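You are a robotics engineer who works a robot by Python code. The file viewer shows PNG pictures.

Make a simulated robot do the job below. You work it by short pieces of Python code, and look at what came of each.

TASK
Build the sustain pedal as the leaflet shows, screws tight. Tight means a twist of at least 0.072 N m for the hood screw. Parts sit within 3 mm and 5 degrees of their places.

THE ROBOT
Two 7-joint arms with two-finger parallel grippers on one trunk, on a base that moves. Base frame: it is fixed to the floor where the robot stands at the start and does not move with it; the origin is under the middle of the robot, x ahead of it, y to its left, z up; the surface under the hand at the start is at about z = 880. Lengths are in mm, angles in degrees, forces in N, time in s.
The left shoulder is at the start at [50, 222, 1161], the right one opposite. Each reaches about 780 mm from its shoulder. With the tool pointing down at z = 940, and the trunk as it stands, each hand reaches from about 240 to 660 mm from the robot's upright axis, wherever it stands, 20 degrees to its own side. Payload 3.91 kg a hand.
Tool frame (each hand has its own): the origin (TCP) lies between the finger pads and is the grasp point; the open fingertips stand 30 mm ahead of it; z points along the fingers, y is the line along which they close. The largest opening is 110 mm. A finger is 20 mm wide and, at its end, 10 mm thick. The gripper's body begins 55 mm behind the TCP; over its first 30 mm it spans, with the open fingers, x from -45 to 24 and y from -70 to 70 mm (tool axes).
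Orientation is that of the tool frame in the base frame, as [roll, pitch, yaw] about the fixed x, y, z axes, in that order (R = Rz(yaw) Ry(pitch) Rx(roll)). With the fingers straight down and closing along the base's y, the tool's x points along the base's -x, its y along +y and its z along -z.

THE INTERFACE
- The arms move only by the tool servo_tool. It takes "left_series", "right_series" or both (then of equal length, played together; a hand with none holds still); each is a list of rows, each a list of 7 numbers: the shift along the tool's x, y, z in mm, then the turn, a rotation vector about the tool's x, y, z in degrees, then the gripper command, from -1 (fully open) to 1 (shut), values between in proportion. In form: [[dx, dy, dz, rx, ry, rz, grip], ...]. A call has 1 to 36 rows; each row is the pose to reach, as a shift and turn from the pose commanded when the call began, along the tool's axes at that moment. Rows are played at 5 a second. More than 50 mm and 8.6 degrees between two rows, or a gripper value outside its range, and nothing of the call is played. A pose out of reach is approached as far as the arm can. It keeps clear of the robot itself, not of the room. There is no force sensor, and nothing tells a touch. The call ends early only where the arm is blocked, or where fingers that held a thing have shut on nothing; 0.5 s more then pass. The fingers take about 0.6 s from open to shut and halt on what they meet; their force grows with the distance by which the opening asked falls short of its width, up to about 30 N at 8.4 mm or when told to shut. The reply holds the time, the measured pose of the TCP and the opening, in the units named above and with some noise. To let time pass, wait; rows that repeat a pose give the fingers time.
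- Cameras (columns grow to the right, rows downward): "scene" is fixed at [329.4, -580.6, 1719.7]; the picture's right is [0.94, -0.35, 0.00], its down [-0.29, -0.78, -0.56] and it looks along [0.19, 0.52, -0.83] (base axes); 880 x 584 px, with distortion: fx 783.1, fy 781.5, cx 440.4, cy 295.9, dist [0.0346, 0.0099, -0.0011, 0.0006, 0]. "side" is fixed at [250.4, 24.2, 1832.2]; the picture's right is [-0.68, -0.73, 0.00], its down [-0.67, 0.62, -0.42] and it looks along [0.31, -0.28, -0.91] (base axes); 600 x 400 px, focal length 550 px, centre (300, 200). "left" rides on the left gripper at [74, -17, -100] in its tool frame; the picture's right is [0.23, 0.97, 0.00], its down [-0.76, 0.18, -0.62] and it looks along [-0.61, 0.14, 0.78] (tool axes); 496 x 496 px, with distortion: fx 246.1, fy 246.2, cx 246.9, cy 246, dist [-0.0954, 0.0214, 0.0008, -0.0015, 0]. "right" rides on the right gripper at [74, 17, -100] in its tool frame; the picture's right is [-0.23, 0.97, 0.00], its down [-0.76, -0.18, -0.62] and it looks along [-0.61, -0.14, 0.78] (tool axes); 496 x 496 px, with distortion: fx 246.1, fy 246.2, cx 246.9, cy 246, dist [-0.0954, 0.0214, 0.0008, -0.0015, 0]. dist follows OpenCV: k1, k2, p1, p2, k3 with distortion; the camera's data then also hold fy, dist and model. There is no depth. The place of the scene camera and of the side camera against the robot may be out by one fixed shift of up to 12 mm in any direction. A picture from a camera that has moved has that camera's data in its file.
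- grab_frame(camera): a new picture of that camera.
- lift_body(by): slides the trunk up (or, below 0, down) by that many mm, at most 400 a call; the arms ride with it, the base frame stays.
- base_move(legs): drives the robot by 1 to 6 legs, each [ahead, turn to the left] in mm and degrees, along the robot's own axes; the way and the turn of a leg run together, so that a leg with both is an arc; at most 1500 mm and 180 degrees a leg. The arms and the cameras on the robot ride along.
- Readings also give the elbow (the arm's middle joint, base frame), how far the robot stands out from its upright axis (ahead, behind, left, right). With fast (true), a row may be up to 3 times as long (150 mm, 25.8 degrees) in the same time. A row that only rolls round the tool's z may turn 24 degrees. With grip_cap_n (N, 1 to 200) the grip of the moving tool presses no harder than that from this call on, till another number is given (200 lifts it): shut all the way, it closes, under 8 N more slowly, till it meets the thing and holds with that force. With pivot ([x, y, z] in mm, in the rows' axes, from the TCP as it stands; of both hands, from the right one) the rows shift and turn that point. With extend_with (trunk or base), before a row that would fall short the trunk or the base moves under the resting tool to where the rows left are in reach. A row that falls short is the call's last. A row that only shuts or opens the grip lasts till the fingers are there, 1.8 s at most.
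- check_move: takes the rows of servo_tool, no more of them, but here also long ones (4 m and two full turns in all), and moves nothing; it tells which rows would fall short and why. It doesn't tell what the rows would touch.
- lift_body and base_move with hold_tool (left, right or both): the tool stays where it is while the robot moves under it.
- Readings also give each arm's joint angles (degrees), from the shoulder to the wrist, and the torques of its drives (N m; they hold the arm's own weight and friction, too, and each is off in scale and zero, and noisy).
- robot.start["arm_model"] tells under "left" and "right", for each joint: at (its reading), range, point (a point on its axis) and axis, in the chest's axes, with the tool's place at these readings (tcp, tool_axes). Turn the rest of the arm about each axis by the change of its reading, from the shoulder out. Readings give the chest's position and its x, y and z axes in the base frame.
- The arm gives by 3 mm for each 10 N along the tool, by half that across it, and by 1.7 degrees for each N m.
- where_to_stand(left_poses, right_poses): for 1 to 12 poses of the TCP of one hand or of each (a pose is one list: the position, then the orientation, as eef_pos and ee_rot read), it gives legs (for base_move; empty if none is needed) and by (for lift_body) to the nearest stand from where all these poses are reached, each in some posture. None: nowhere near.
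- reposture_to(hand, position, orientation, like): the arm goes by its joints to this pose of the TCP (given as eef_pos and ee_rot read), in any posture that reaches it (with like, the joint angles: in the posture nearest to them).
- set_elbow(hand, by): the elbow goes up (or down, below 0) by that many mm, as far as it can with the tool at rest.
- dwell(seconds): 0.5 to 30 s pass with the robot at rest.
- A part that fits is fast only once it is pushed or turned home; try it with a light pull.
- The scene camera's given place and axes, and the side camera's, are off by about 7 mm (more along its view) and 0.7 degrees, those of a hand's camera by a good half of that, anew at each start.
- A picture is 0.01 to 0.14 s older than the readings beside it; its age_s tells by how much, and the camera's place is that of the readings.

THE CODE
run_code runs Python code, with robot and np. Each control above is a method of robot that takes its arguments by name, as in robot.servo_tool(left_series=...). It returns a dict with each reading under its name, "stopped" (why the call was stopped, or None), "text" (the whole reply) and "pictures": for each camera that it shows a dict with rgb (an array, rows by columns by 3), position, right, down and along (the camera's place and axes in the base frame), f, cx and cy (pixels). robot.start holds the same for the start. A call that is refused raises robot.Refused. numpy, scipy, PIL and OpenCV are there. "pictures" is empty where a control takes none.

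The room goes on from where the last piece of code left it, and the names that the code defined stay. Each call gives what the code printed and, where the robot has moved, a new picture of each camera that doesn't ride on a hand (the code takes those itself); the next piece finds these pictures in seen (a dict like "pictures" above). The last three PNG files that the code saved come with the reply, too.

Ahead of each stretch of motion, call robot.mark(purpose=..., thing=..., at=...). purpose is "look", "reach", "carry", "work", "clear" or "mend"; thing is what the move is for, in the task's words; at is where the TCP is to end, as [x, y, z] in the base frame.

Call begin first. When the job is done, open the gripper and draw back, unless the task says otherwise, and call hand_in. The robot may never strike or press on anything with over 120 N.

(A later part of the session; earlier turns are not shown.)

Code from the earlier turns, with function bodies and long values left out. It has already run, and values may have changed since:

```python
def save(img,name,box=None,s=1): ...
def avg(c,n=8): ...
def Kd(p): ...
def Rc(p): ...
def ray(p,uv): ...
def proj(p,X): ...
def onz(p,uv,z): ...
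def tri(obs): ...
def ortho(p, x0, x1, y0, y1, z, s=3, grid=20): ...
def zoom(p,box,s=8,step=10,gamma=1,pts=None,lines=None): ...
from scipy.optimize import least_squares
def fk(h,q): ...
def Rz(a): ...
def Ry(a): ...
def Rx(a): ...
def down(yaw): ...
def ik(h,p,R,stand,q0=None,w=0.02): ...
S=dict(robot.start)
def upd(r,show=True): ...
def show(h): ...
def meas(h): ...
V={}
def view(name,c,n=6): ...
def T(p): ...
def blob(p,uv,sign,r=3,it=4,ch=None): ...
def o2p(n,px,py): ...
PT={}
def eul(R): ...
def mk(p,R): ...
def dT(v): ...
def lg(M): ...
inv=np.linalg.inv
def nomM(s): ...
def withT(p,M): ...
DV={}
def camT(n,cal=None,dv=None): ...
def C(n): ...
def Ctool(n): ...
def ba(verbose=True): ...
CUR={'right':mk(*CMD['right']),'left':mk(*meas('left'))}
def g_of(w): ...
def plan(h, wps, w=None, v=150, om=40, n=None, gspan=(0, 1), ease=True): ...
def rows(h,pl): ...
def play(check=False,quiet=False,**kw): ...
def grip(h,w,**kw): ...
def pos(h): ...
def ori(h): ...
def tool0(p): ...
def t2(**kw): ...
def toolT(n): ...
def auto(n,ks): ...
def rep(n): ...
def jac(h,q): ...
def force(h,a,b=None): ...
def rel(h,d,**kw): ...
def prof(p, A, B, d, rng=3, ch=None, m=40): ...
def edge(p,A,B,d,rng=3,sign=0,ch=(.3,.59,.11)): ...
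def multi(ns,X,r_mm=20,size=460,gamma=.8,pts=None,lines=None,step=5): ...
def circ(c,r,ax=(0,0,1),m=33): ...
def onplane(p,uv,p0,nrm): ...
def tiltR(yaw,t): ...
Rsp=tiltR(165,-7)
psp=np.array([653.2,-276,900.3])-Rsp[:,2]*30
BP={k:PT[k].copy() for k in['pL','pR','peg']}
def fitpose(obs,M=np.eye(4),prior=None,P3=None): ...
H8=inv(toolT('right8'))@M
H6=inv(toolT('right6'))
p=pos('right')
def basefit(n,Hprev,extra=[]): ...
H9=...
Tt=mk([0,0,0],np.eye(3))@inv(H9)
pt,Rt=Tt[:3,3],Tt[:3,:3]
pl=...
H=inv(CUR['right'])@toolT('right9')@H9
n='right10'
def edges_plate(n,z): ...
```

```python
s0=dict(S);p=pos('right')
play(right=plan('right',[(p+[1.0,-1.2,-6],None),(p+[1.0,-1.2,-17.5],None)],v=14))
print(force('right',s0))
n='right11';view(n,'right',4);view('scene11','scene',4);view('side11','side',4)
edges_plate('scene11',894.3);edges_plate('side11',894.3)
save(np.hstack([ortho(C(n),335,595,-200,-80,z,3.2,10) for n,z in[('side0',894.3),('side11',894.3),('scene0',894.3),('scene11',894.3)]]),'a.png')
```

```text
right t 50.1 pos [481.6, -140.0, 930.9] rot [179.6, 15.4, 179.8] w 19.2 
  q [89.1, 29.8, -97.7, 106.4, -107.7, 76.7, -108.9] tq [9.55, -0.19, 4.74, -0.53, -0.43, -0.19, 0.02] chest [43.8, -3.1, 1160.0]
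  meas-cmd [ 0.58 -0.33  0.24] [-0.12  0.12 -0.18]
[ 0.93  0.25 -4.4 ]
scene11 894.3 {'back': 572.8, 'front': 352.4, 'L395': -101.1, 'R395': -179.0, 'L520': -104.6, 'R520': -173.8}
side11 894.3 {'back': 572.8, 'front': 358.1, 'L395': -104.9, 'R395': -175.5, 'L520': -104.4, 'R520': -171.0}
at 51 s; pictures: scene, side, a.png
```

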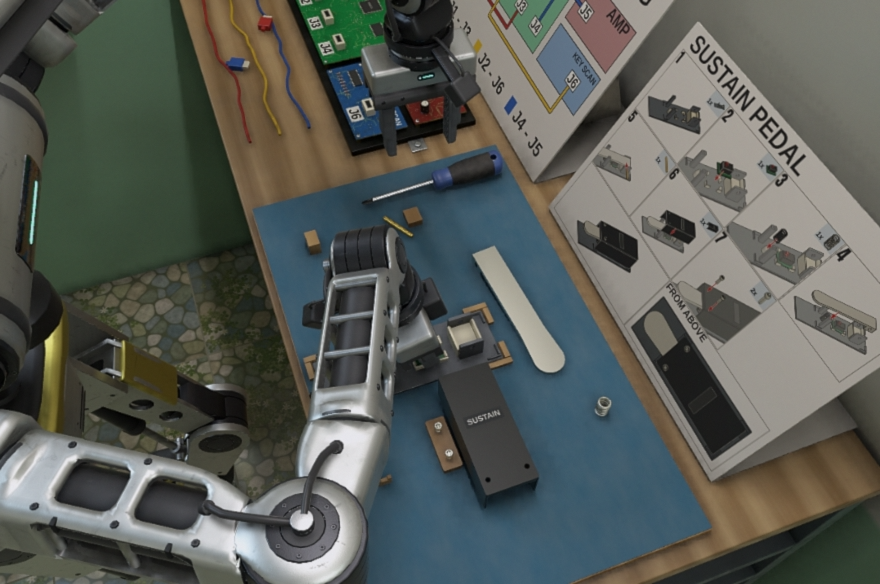

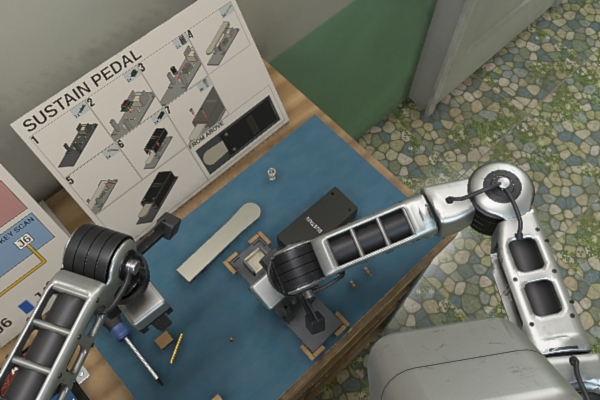

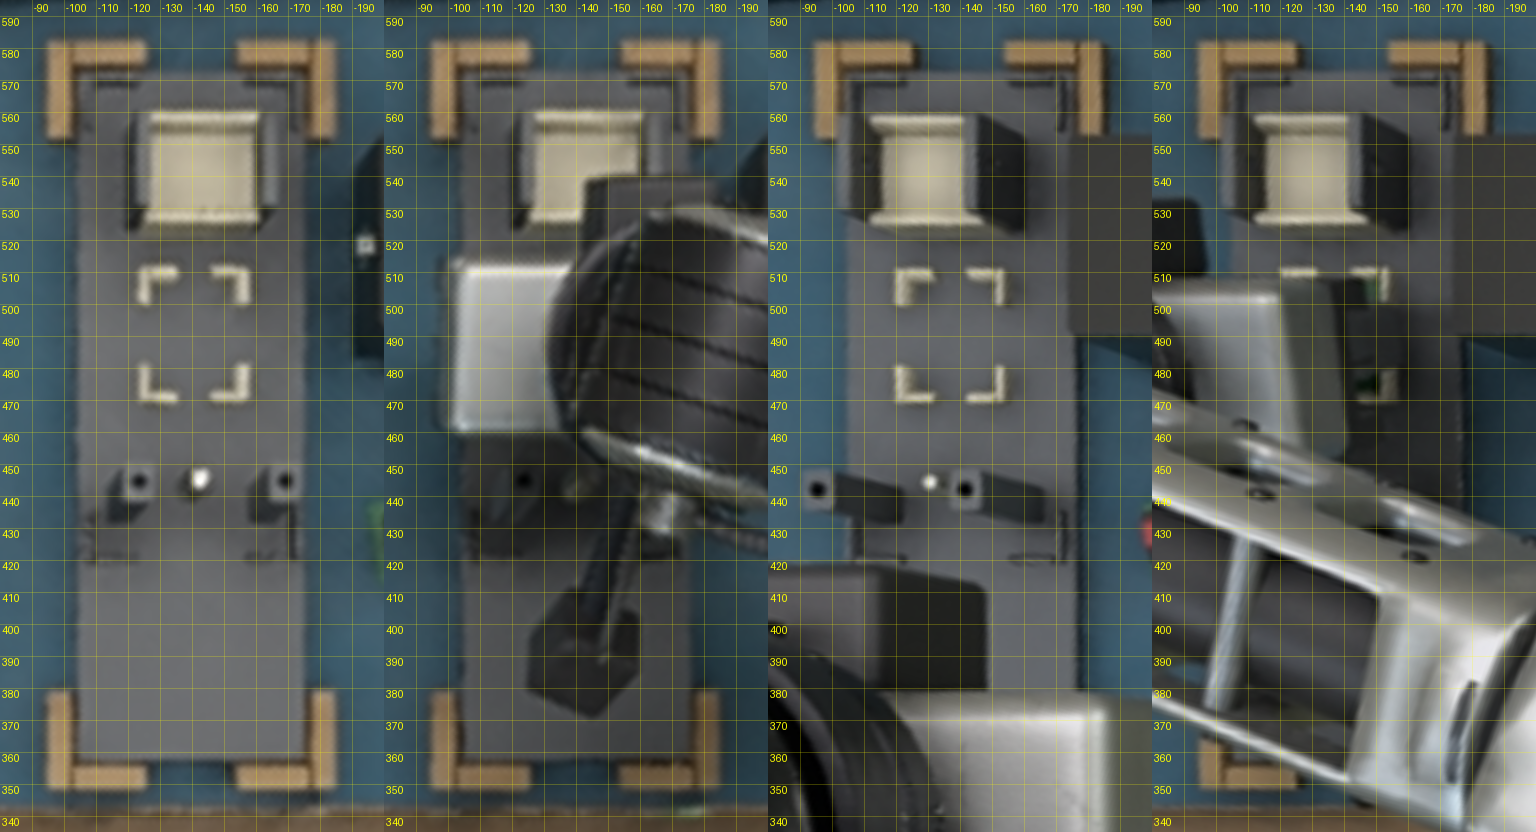

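```python
p=pos('right');R=ori('right');g=g_of(16.8)
play(right=[(mk(p+[0,0,.8],R),g),(mk(p+[0,0,1.2],R),g),(mk(p+[0,0,1.5],R),g),(mk(p+[0,0,2],R),g),(mk(p+[0,0,4],R),g),(mk(p+[0,0,7],R),g),(mk(p+[0,0,10],R),g)])
n='right12';view(n,'right',4);view('side12','side',4)
edges_plate('side12',894.3)
save(np.hstack([zoom(V[n],(130,100,320,290),4,10,0.6) for n in['right11','right12']]),'a.png')
```

```text
right t 55.0 pos [482.7, -139.5, 939.9] rot [179.2, 15.6, 179.8] w 16.2 
  q [89.8, 30.1, -97.0, 106.6, -106.8, 77.1, -109.2] tq [10.36, -0.06, 5.32, -0.35, -0.13, -0.01, -0.05] chest [43.8, -3.2, 1159.9]
  meas-cmd [ 1.68  0.17 -0.76] [ 0.27 -0.09 -0.07]
side12 894.3 {'back': 572.7, 'front': 357.8, 'L395': -104.9, 'R395': -175.5, 'L520': -104.9, 'R520': -178.9}
at 55 s; pictures: scene, side, a.png
```

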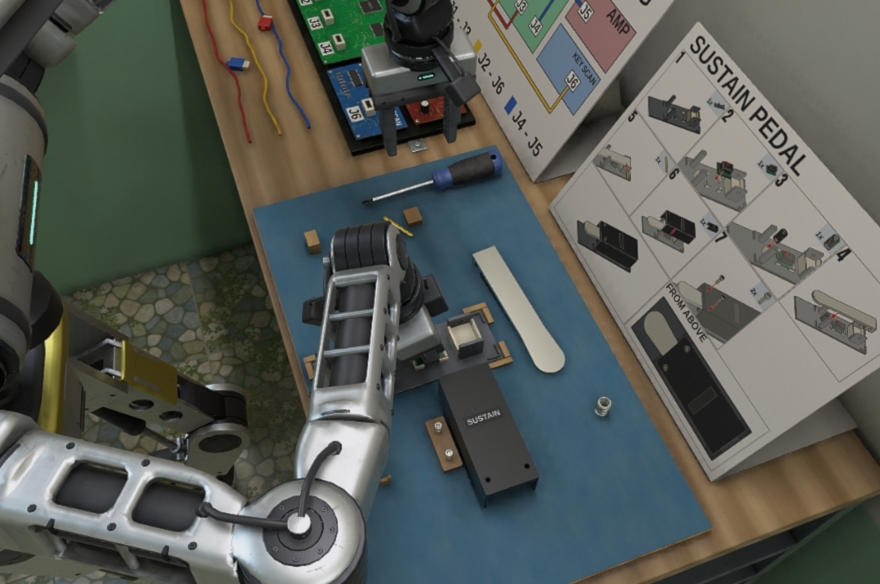

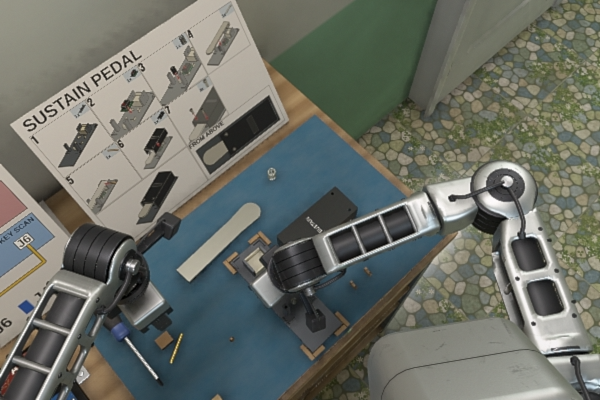

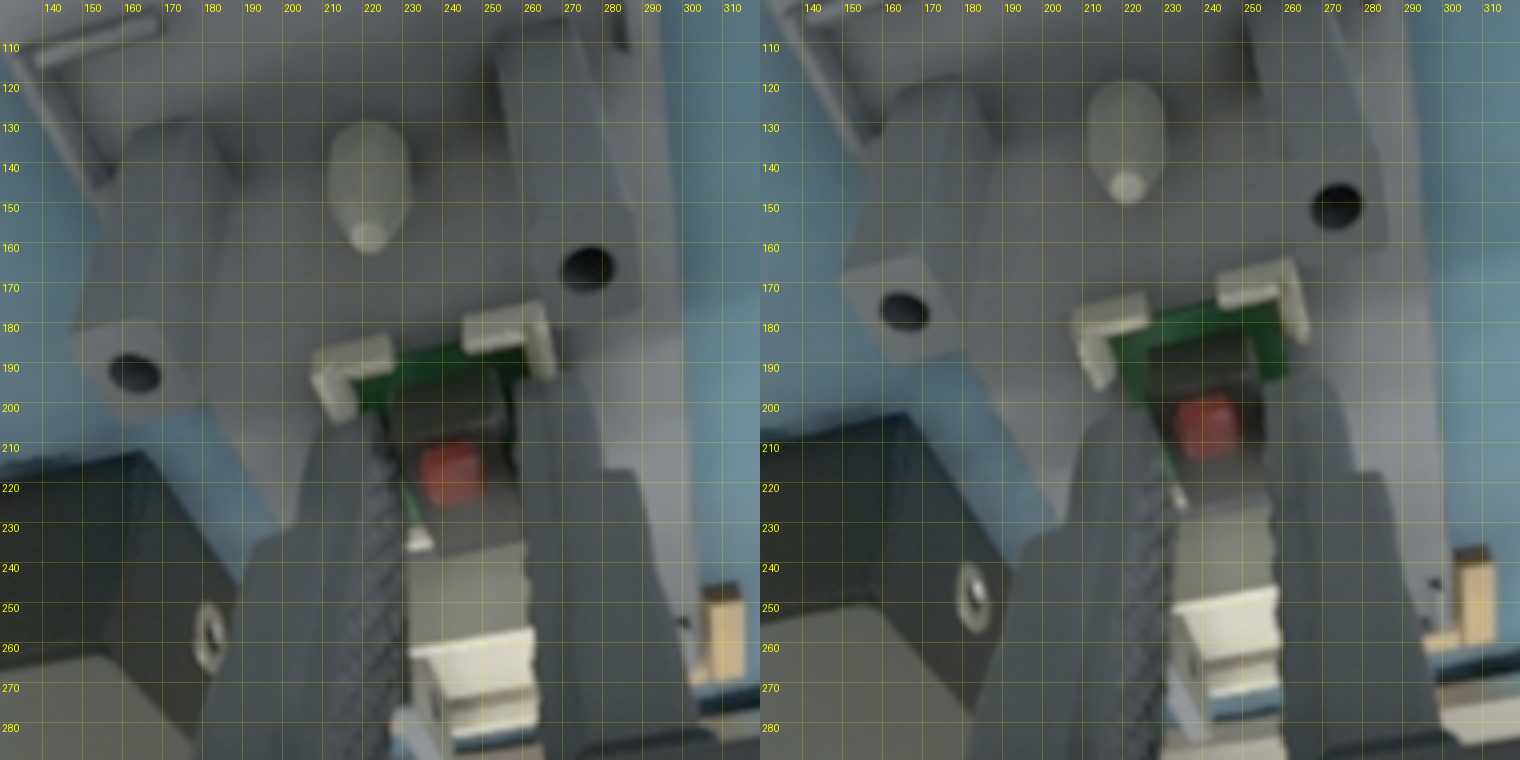

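```python
robot.mark(purpose='reach',thing='spring',at=psp.tolist())
p=pos('right')
play(right=plan('right',[(p+[4,-1,36],tiltR(180,14)),([560,-200,995],tiltR(173,2)),(psp+[-8,6,48],Rsp),(psp+[0,0,20],None)],v=130,w=32,gspan=(0,.3)))
n='right13';view(n,'right',4);view('scene13','scene',6);view('side13','side',6)
X=np.array([653.23,-276.01,911.02])
save(multi([n],X-[0,0,10],30,700,lines=[circ(X,7),circ([X[0],X[1],890.3],7)]),'b.png')
save(zoom(V[n],(0,0,496,330),2,20,0.6),'a.png')
```

```text
right t 58.4 pos [650.5, -275.3, 949.5] rot [180.0, 7.3, 164.9] w 30.2 
  q [88.7, 14.1, -93.0, 37.6, -91.8, 80.8, -149.4] tq [13.32, 0.19, 2.85, -0.1, -0.06, -0.11, 0.03] chest [43.9, -3.1, 1159.9]
  meas-cmd [ 0.83 -0.25 -0.58] [-0.08 -0.29 -0.1 ]
at 58 s; pictures: scene, side, b.png, a.png
```

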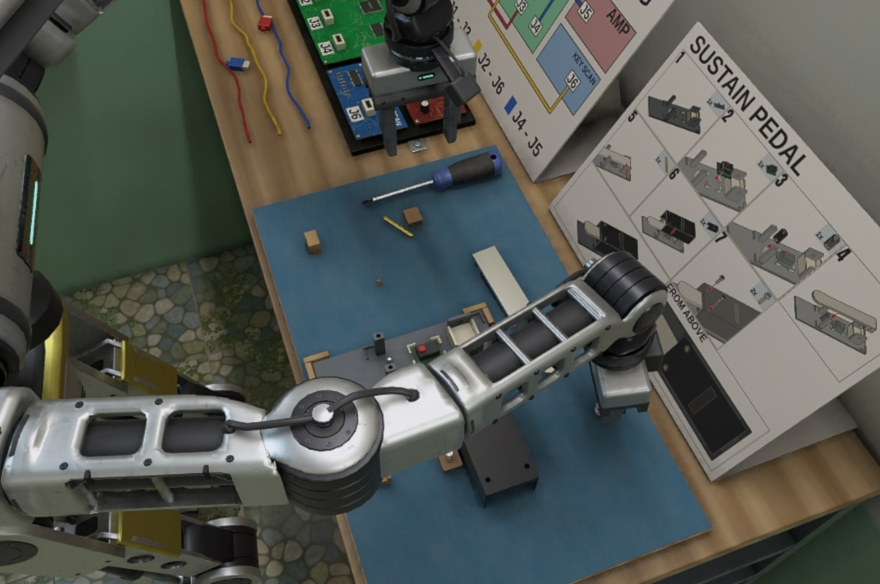

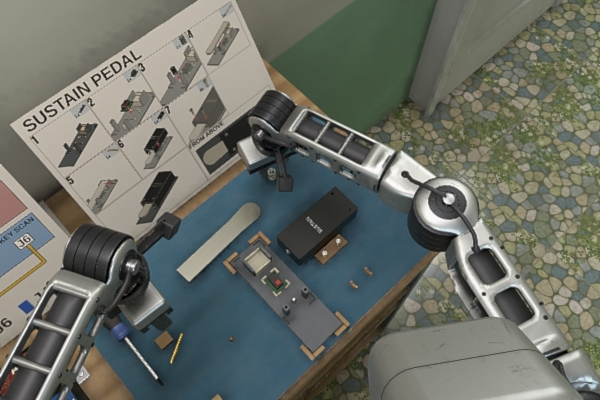

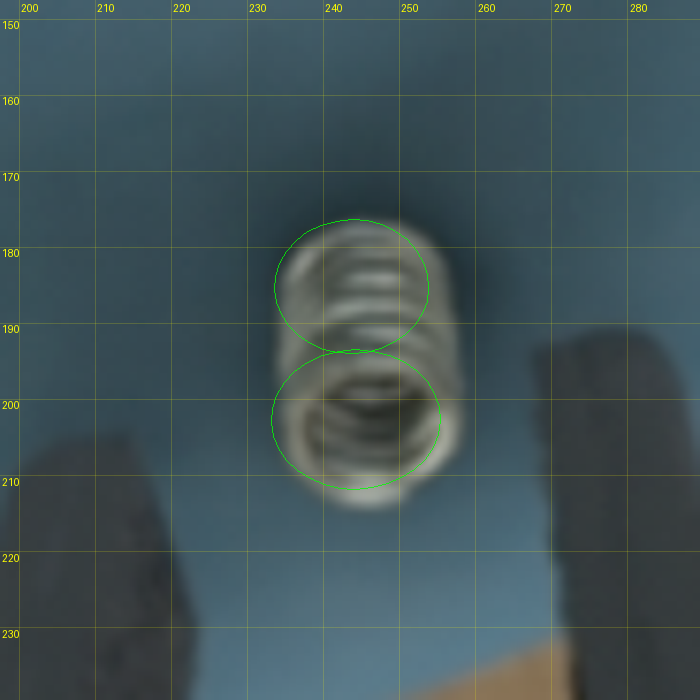

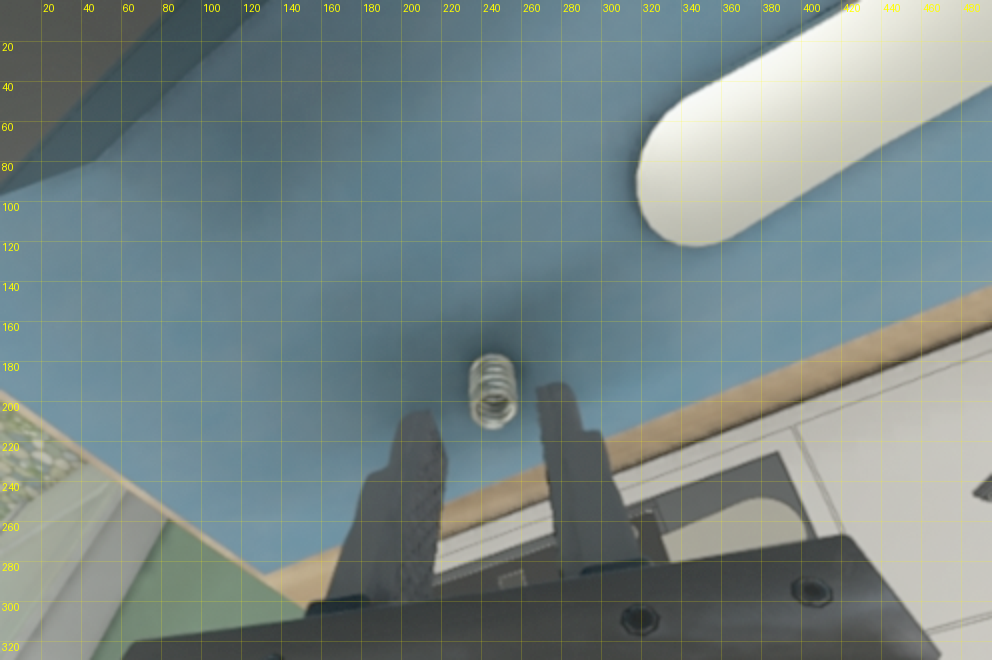

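```python
Xs=onz(C('right13'),(246.1,203.8),912.3);print(Xs)
d=Xs-[653.2,-276,912.3]-(toolT('right13')[:3,3]-pos('right'))*[1,1,0];print(d)
play(right=plan('right',[(psp+d+[0,0,.3],None)],v=40))
grip('right',0,grip_cap_n=10)
n='right14';view(n,'right',4)
save(multi([n],Xs-[0,0,10],25,700,lines=[circ(Xs,7.5),circ([Xs[0],Xs[1],890.3],7.5)]),'b.png')
```

```text
[ 653.57 -274.92  912.3 ]
[-0.24  1.39  0.  ]
right t 59.8 pos [650.3, -274.8, 930.0] rot [180.0, 7.3, 164.9] w 30.2 
  q [86.8, 13.5, -93.4, 36.6, -92.2, 78.8, -149.7] tq [13.15, -0.13, 3.01, -0.28, 0.07, -0.07, -0.05] chest [43.8, -3.2, 1159.9]
  meas-cmd [ 0.87 -1.13 -0.38] [-0.08 -0.29 -0.1 ]
right t 61.2 pos [649.3, -273.8, 930.8] rot [180.0, 7.3, 164.9] w 15.0 
  q [86.8, 13.6, -93.4, 37.0, -92.2, 78.8, -149.4] tq [13.42, -0.06, 2.96, -0.56, 0.0, -0.09, -0.07] chest [43.8, -3.2, 1159.9]
  meas-cmd [-0.13 -0.13  0.42] [-0.08 -0.29 -0.1 ]
at 61 s; pictures: scene, side, b.png
```

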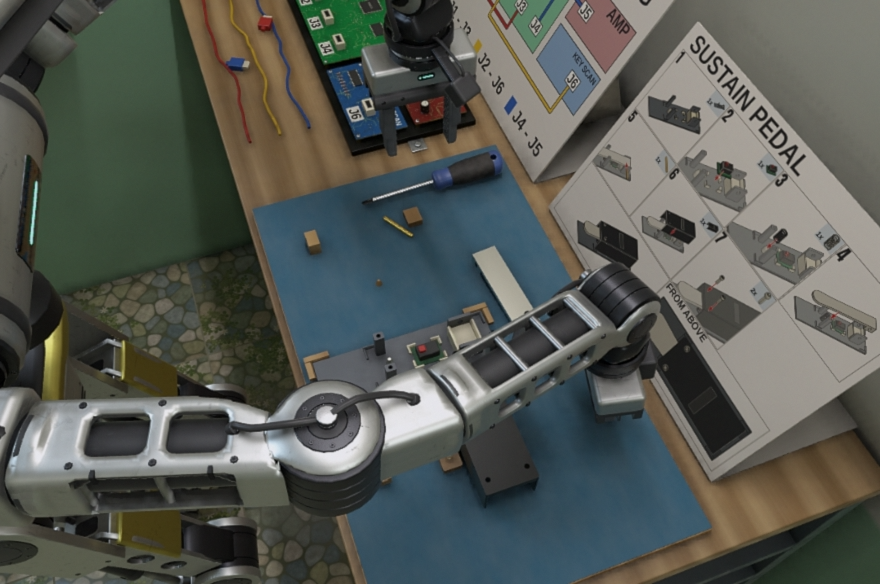

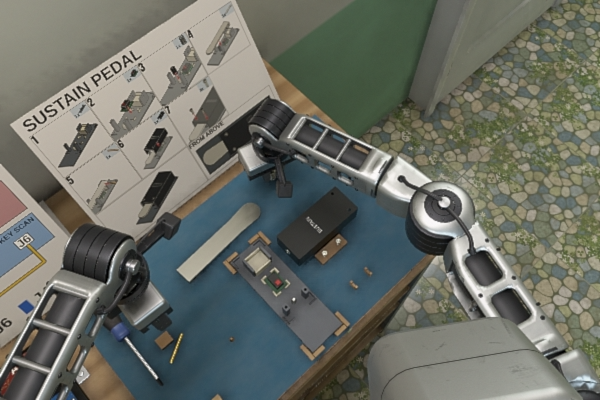

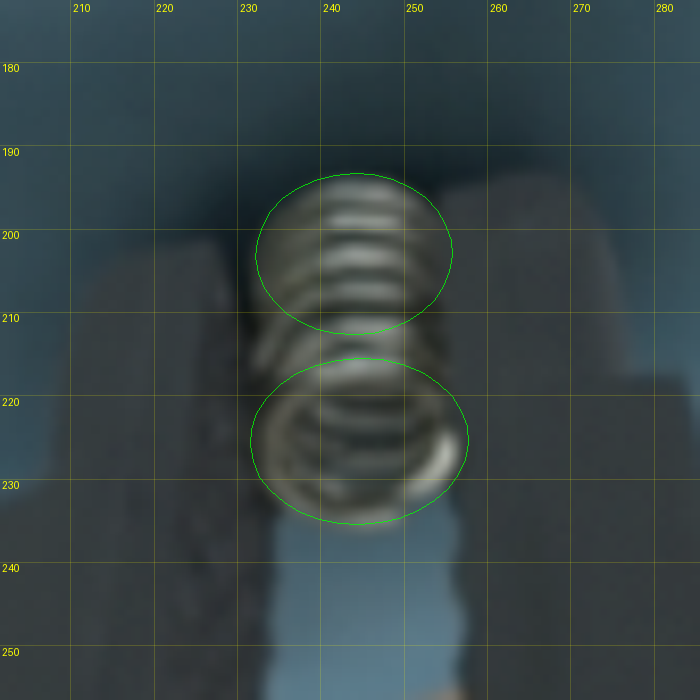

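```python
sb=(inv(toolT('right14'))@[Xs[0],Xs[1],890.3,1])[:3]; print(sb)
Rp=tiltR(90,-7); pp=np.array([442.3,-140.5,894.5])-Rp@sb; print(pp)
robot.mark(purpose='carry',thing='spring',at=pp.tolist())
p=pos('right')
play(right=plan('right',[(p+[-8,4,40],tiltR(160,-7)),([540,-205,1000],tiltR(125,-7)),(pp+[5,-3,52],tiltR(93,-7)),(pp+[0,0,23],Rp)],v=120,om=42))
n='right15';view(n,'right',4)
def reloc(n,ks=('pL','pR','peg'),P3=None,extra=[],rad=4.0):
    P3=BP if P3 is None else P3
    obs=[]
    for k in ks:
        p=C(n); d=np.linalg.norm(P3[k]-p['position']); obs.append((P3[k],blob(p,proj(p,P3[k]),1 if k=='peg' else -1,p['f']/d*rad,8),.15))
    obs+=extra
    def f(x): 
        p=withT(V[n],camT(n,dv=x)); return np.r_[np.concatenate([(proj(p,X)-uv)/s for X,uv,s in obs]),x/np.array([1,1,.7,.12,.12,.2])]
    s=least_squares(f,np.zeros(6)); DV[n]=s.x; print('res',s.fun.round(1)); rep(n)
save(zoom(V[n],(100,60,400,290),4,20,0.6,pts=proj(C(n),[BP[k] for k in('pL','pR','peg')])),'a.png')
```

```text
[ 0.84 -0.27 40.23]
[ 442.57 -136.43  934.53]
right t 64.6 pos [443.4, -133.5, 957.8] rot [180.0, 7.0, 90.2] w 14.9 
  q [93.3, 24.0, -96.6, 102.0, -90.7, 90.8, -20.8] tq [10.05, -0.19, 4.72, -0.22, -0.12, 0.0, -0.02] chest [43.8, -3.2, 1160.1]
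  meas-cmd [0.83 2.93 0.27] [-0.  -0.   0.2]
at 65 s; pictures: scene, side, a.png
```

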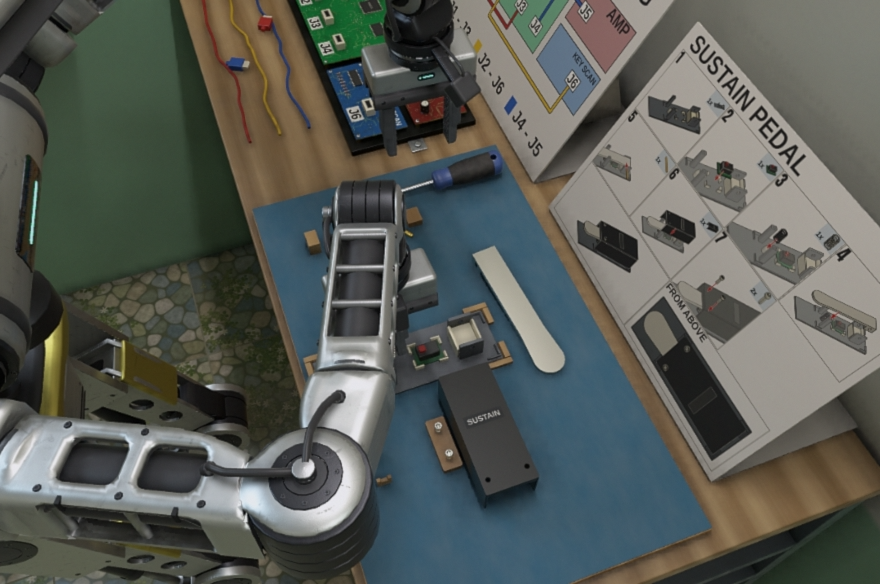

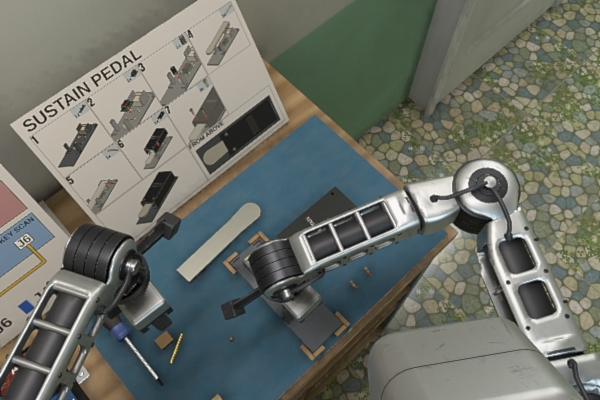

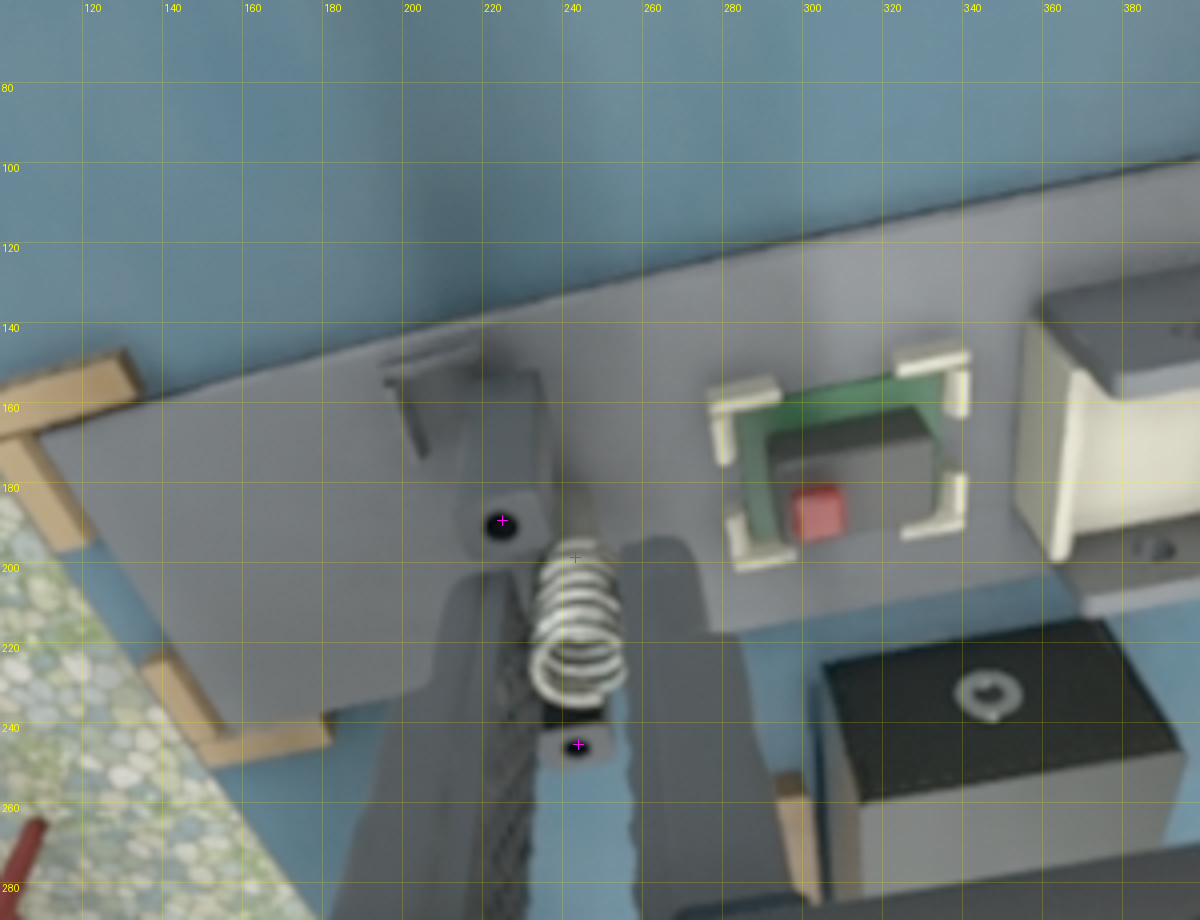

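```python
reloc('right15',('pL','pR'),rad=3.6)
print('spring bottom',(toolT('right15')@np.r_[sb,1])[:3],'peg',BP['peg'])
save(zoom(V['right15'],(340,100,460,230),8,10,0.55),'a.png')
save(multi(['right15'],[442,-140,918],25,700,lines=[circ([442.1,-140,z],r) for z,r in[(894.5,5),(911.5,2.2)]]+[circ((toolT('right15')@np.r_[sb,1])[:3]+[0,0,h],7.5) for h in(0,22)]),'b.png')
```

```text
res [ 0.1 -0.5 -0.1  0.5  1.   0.5 -0.5  0.  -0.3  0.3]
right15 BA [ 443.65 -133.87  957.62] [180.     7.04  90.04] -meas [ 0.25 -0.37 -0.18] -cam [-0.01  0.91  1.19] -cmd [1.08 2.57 0.08]
spring bottom [ 443.38 -137.96  917.59] peg [ 442.29 -139.74  911.3 ]
at 65 s; pictures: a.png, b.png
```

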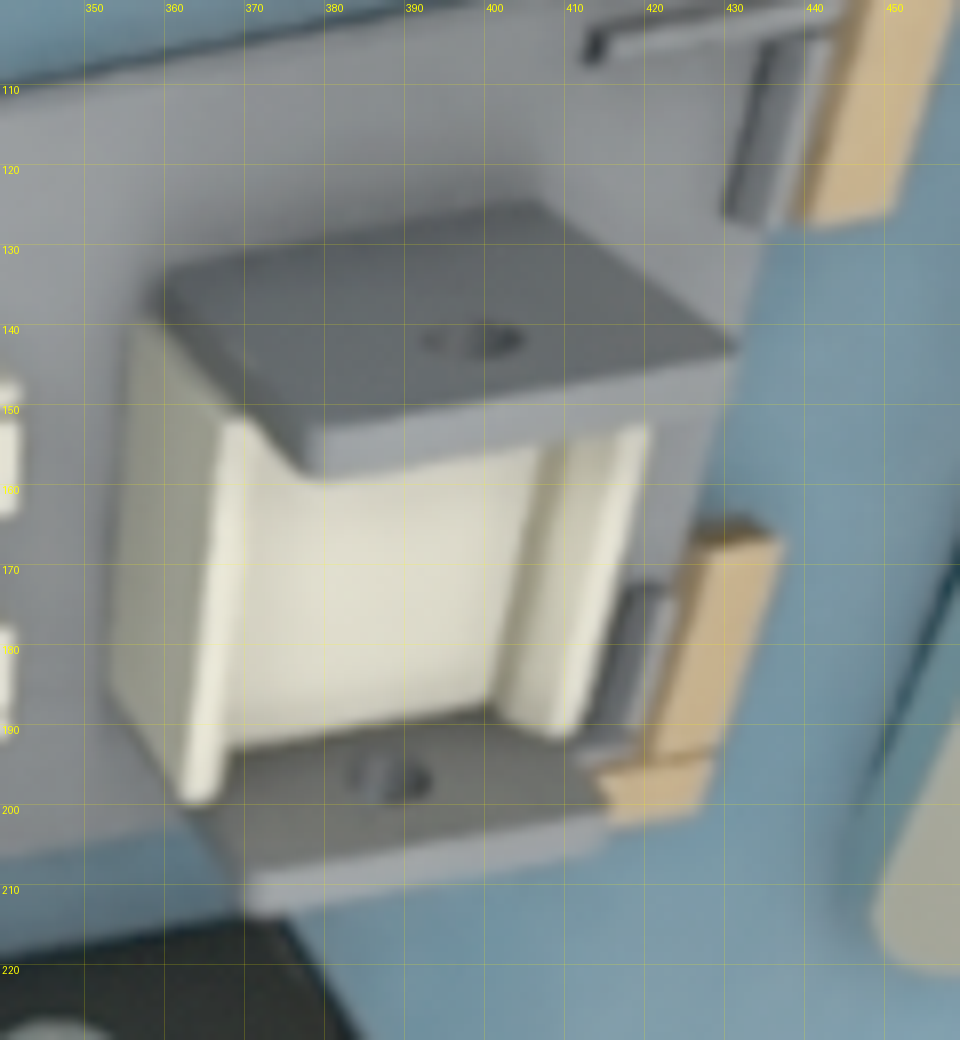

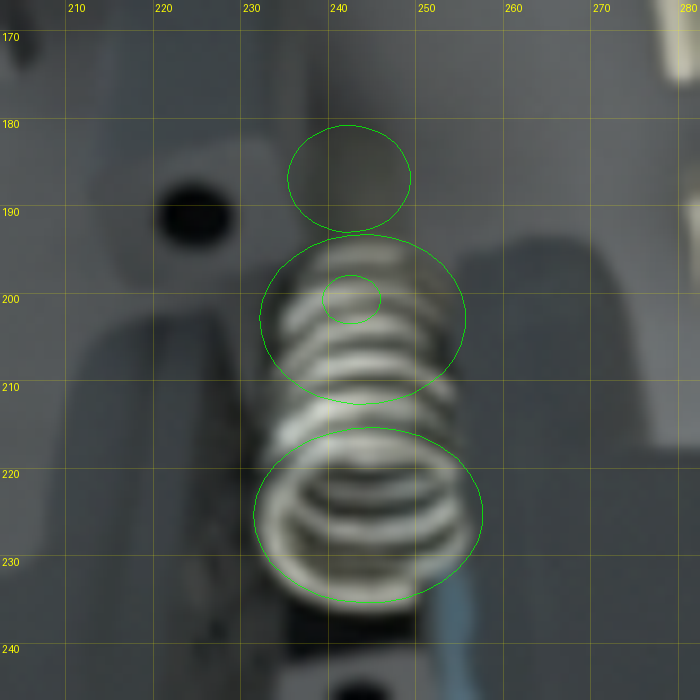

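```python
s0=dict(S);p=pos('right')
play(right=plan('right',[(p+[-1.1,-2.0,-5],None),(p+[-1.1,-2.0,-22.3],None)],v=22))
print(force('right',s0))
n='right16';view(n,'right',4)
reloc(n,('pR',),rad=3.4)
print('spring bottom',(toolT(n)@np.r_[sb,1])[:3])
save(multi([n],[442,-140,918],30,700,lines=[circ([442.1,-140,z],r) for z,r in[(911.5,2.2)]]+[circ((toolT(n)@np.r_[sb,1])[:3]+[0,0,h],7.5) for h in(0,22)],pts=[BP['pL'],BP['pR']]),'b.png')
```

```text
right t 66.5 pos [442.6, -137.0, 934.4] rot [179.8, 6.8, 90.3] w 14.9 
  q [91.0, 24.5, -98.1, 102.2, -93.3, 88.6, -20.8] tq [9.55, 0.57, 3.96, -0.58, -0.22, 0.43, -0.05] chest [43.7, -2.9, 1160.1]
  meas-cmd [ 1.13  1.43 -0.83] [ 0.2  -0.2   0.32]
[-0.23 -2.42 -1.06]
res [-0.  -0.1  0.5  0.1  0.3 -0.   0.   0. ]
right16 BA [ 442.18 -137.2   934.21] [179.92   6.9   90.17] -meas [-0.42 -0.2  -0.19] -cam [-0.1   0.29  0.9 ] -cmd [ 0.71  1.24 -1.02]
spring bottom [ 441.98 -141.19  894.17]
at 67 s; pictures: scene, side, b.png
```

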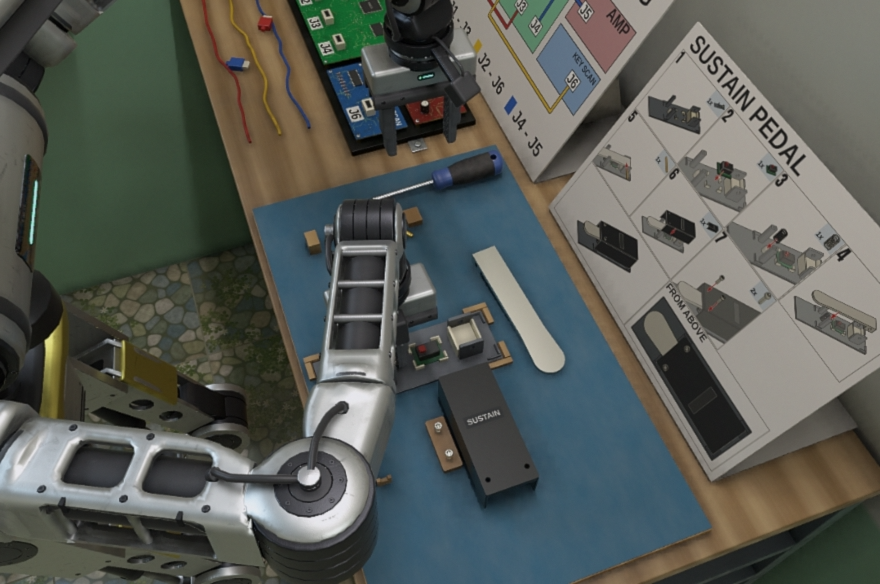

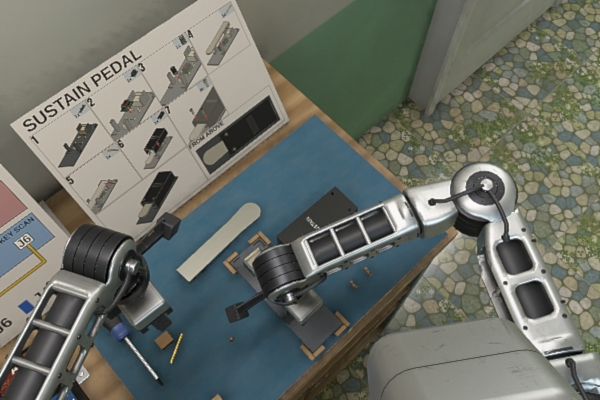

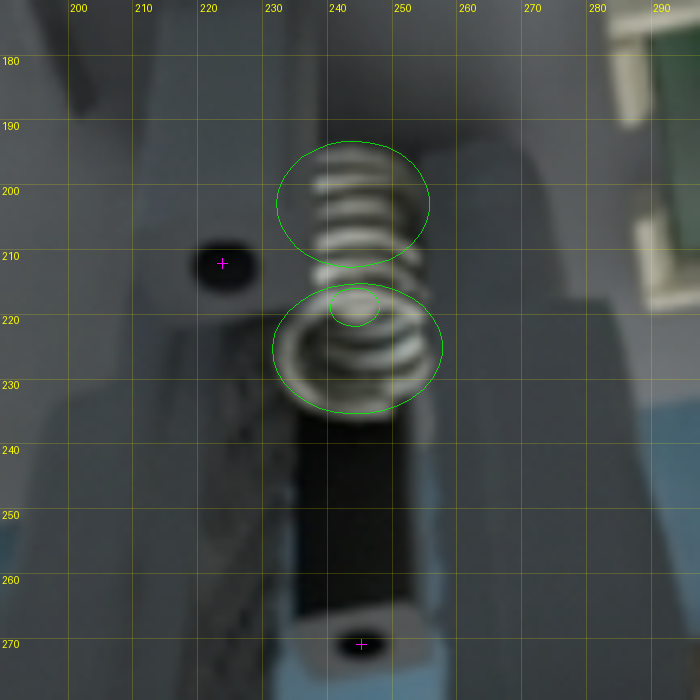

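```python
robot.mark(purpose='clear',thing='spring',at=[442,-135,975])
grip('right',24)
assert S['right_width']>21.5
p=pos('right')
play(right=plan('right',[(p+[0,3,42],None)],v=70))
n='right17';view(n,'right',4)
save(zoom(V[n],(150,80,450,290),4,20,0.6),'a.png')
```

```text
right t 67.1 pos [440.4, -139.4, 935.1] rot [-180.0, 6.8, 89.8] w 23.7 
  q [90.9, 24.7, -98.1, 102.3, -93.2, 88.6, -20.4] tq [10.42, -0.12, 4.76, -0.23, -0.01, 0.07, 0.01] chest [43.8, -3.2, 1160.0]
  meas-cmd [-1.07 -0.97 -0.13] [ 0.2 -0.  -0.2]
right t 68.4 pos [440.7, -135.6, 975.5] rot [179.9, 6.8, 89.8] w 23.7 
  q [94.8, 24.6, -94.8, 102.6, -88.8, 92.7, -20.5] tq [10.33, 0.26, 4.78, -0.51, 0.02, 0.08, -0.04] chest [43.8, -3.1, 1160.1]
  meas-cmd [-0.77 -0.17 -1.73] [ 0.2  -0.1  -0.19]
at 68 s; pictures: scene, side, a.png
```

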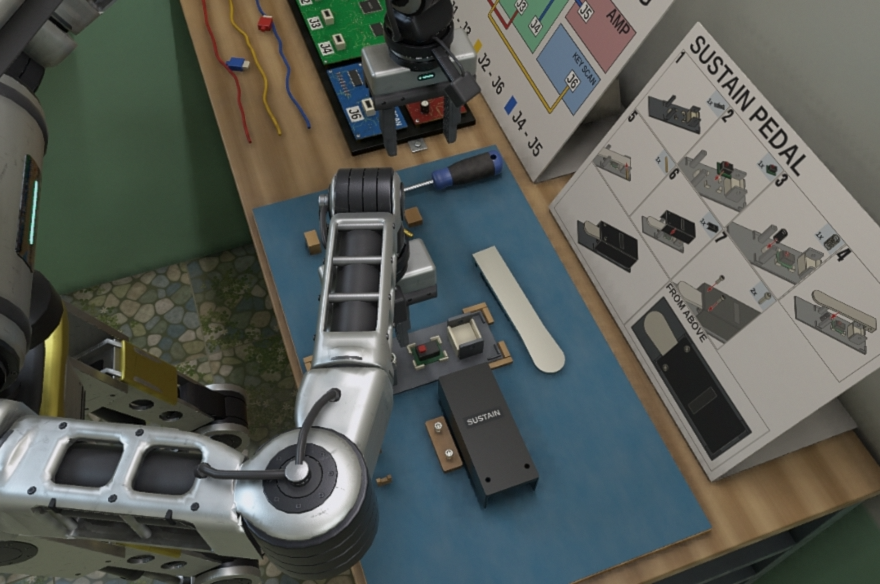

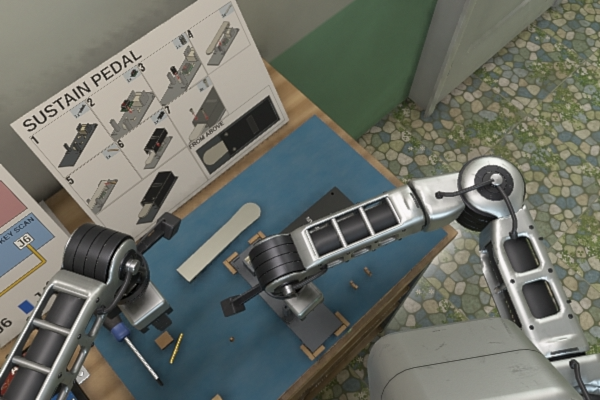

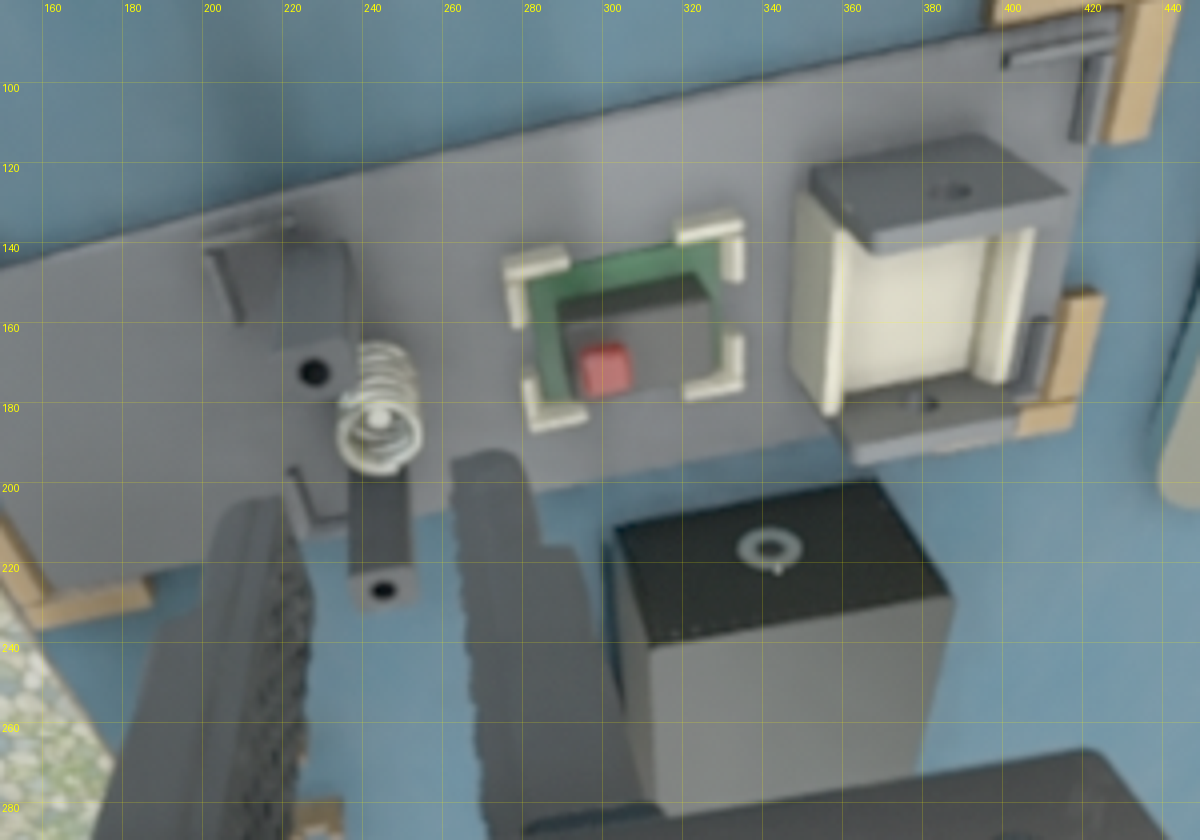

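```python
reloc('right17',('pL','pR'),rad=3.6)
q=onz(C('side8'),[(276,236),(299,258.5),(357,207.5),(334.5,186)],930.3);print(q,q.mean(0))
print(onz(C('right17'),[(311.5,241),(388,228.5)],930.3))
robot.mark(purpose='reach',thing='hood',at=[513,-268,944])
play(right=plan('right',[([480,-205,992],tiltR(90,-3)),([513,-266,976],down(89.7))],v=120,w=82))
n='right18';view(n,'right',4)
save(zoom(V[n],(40,0,460,320),3.4,20,0.6,pts=proj(C(n),np.r_[q,[PT[k] for k in('h1','h2','s1','s2','j2')]])),'a.png')
```

```text
res [ 0.4 -0.4 -0.4  0.4  1.   0.8 -0.1 -0.  -0.1  0.8]
right17 BA [ 442.07 -134.72  976.17] [179.91   6.9   89.71] -meas [1.37 0.88 0.67] -cam [0.15 1.92 0.38] -cmd [ 0.6   0.71 -1.07]
[[ 542.48 -190.62  930.3 ]
 [ 484.34 -192.05  930.3 ]
 [ 484.13 -334.55  930.3 ]
 [ 542.72 -335.04  930.3 ]] [ 513.42 -263.07  930.3 ]
[[ 483.45 -189.59  930.3 ]
 [ 542.59 -191.07  930.3 ]]
right t 70.7 pos [512.2, -267.1, 975.5] rot [180.0, 0.1, 89.9] w 82.1 
  q [93.1, 38.6, -93.9, 86.7, -87.5, 88.2, -50.3] tq [11.01, -0.35, 4.88, -0.66, -0.04, 0.02, -0.07] chest [43.8, -3.2, 1160.3]
  meas-cmd [-0.8 -1.1 -0.5] [-0.1  0.   0.2]
at 71 s; pictures: scene, side, a.png
```

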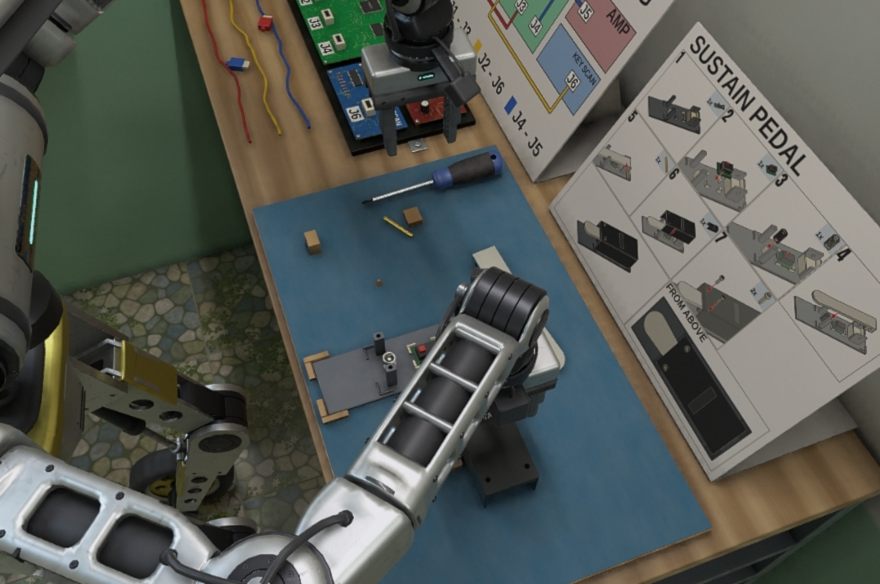

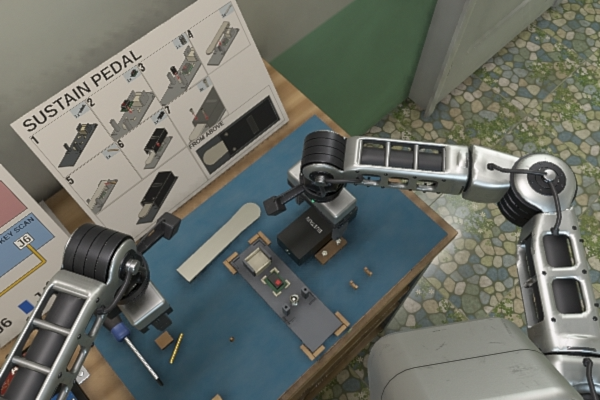

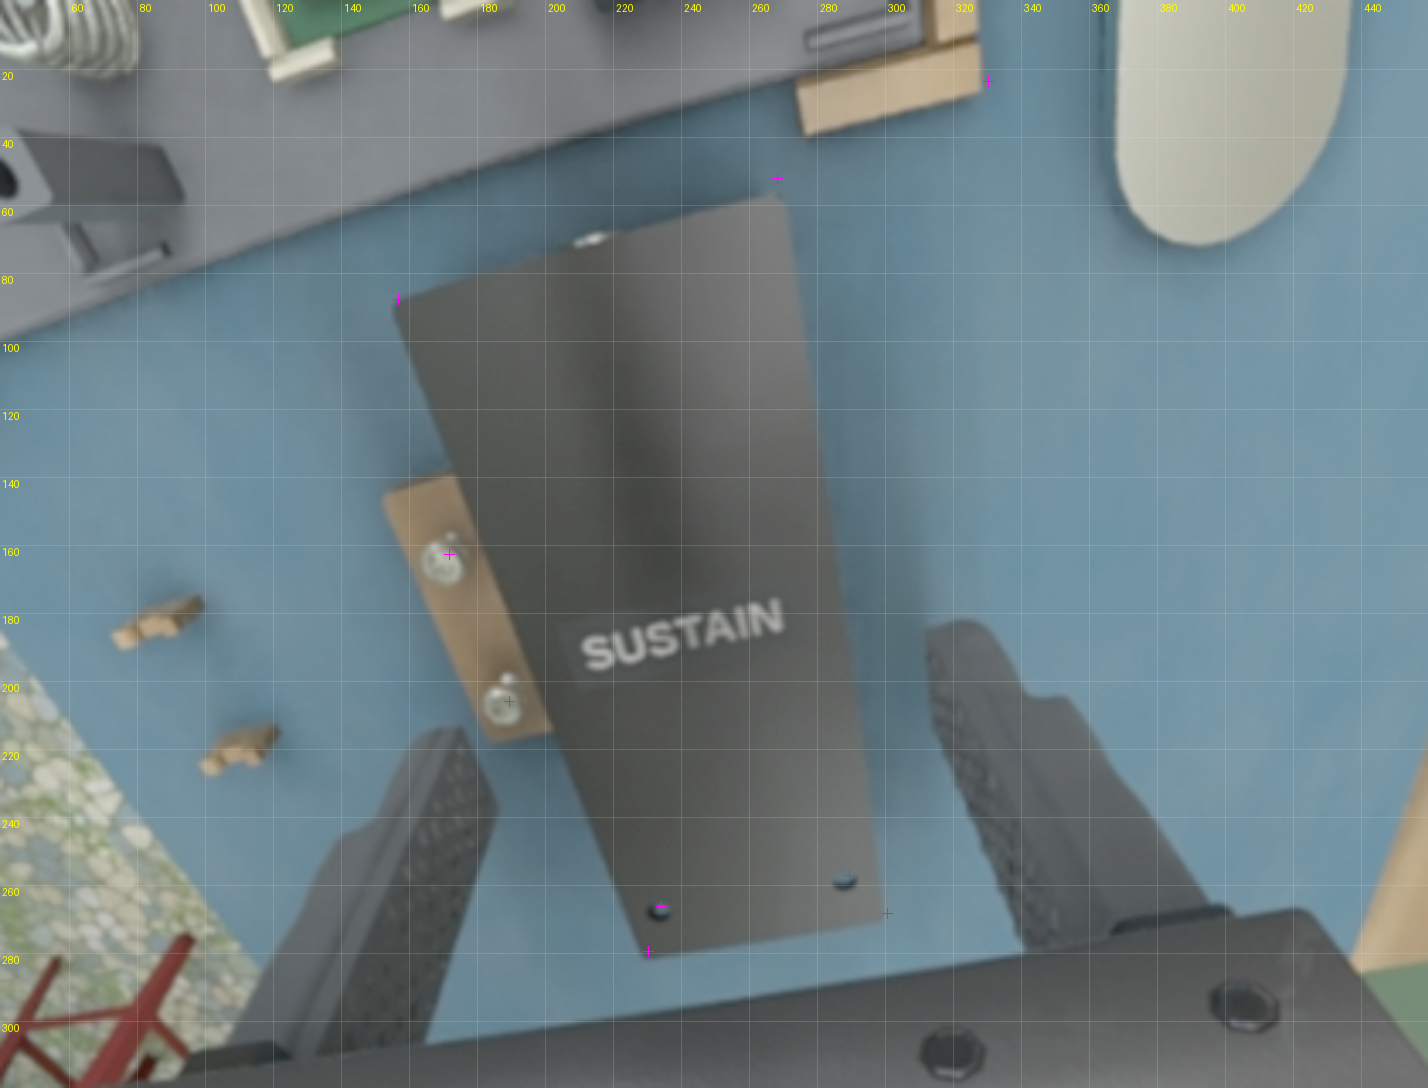

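```python
play(right=plan('right',[([512.8,-272,945],down(89.8))],v=50))
grip('right',0,grip_cap_n=20)
n='right19';view(n,'right',4)
save(zoom(V[n],(40,0,460,320),3,20,0.6),'a.png')
```

```text
right t 72.0 pos [513.0, -273.2, 945.1] rot [180.0, 0.2, 90.0] w 82.1 
  q [90.1, 39.1, -95.0, 86.2, -89.7, 85.1, -51.2] tq [10.65, -0.24, 4.84, -0.47, 0.0, -0.07, -0.05] chest [43.9, -3.2, 1160.3]
  meas-cmd [ 0.2 -1.2  0.1] [-0.2  0.   0.2]
right t 73.3 pos [512.9, -273.1, 945.1] rot [179.9, 0.2, 90.0] w 59.7 
  q [90.1, 39.1, -95.0, 86.2, -89.7, 85.1, -51.2] tq [11.01, 0.35, 5.02, -0.08, 0.03, -0.05, 0.0] chest [43.8, -3.2, 1160.3]
  meas-cmd [ 0.1 -1.1  0.1] [-0.2 -0.1  0.2]
at 73 s; pictures: scene, side, a.png
```

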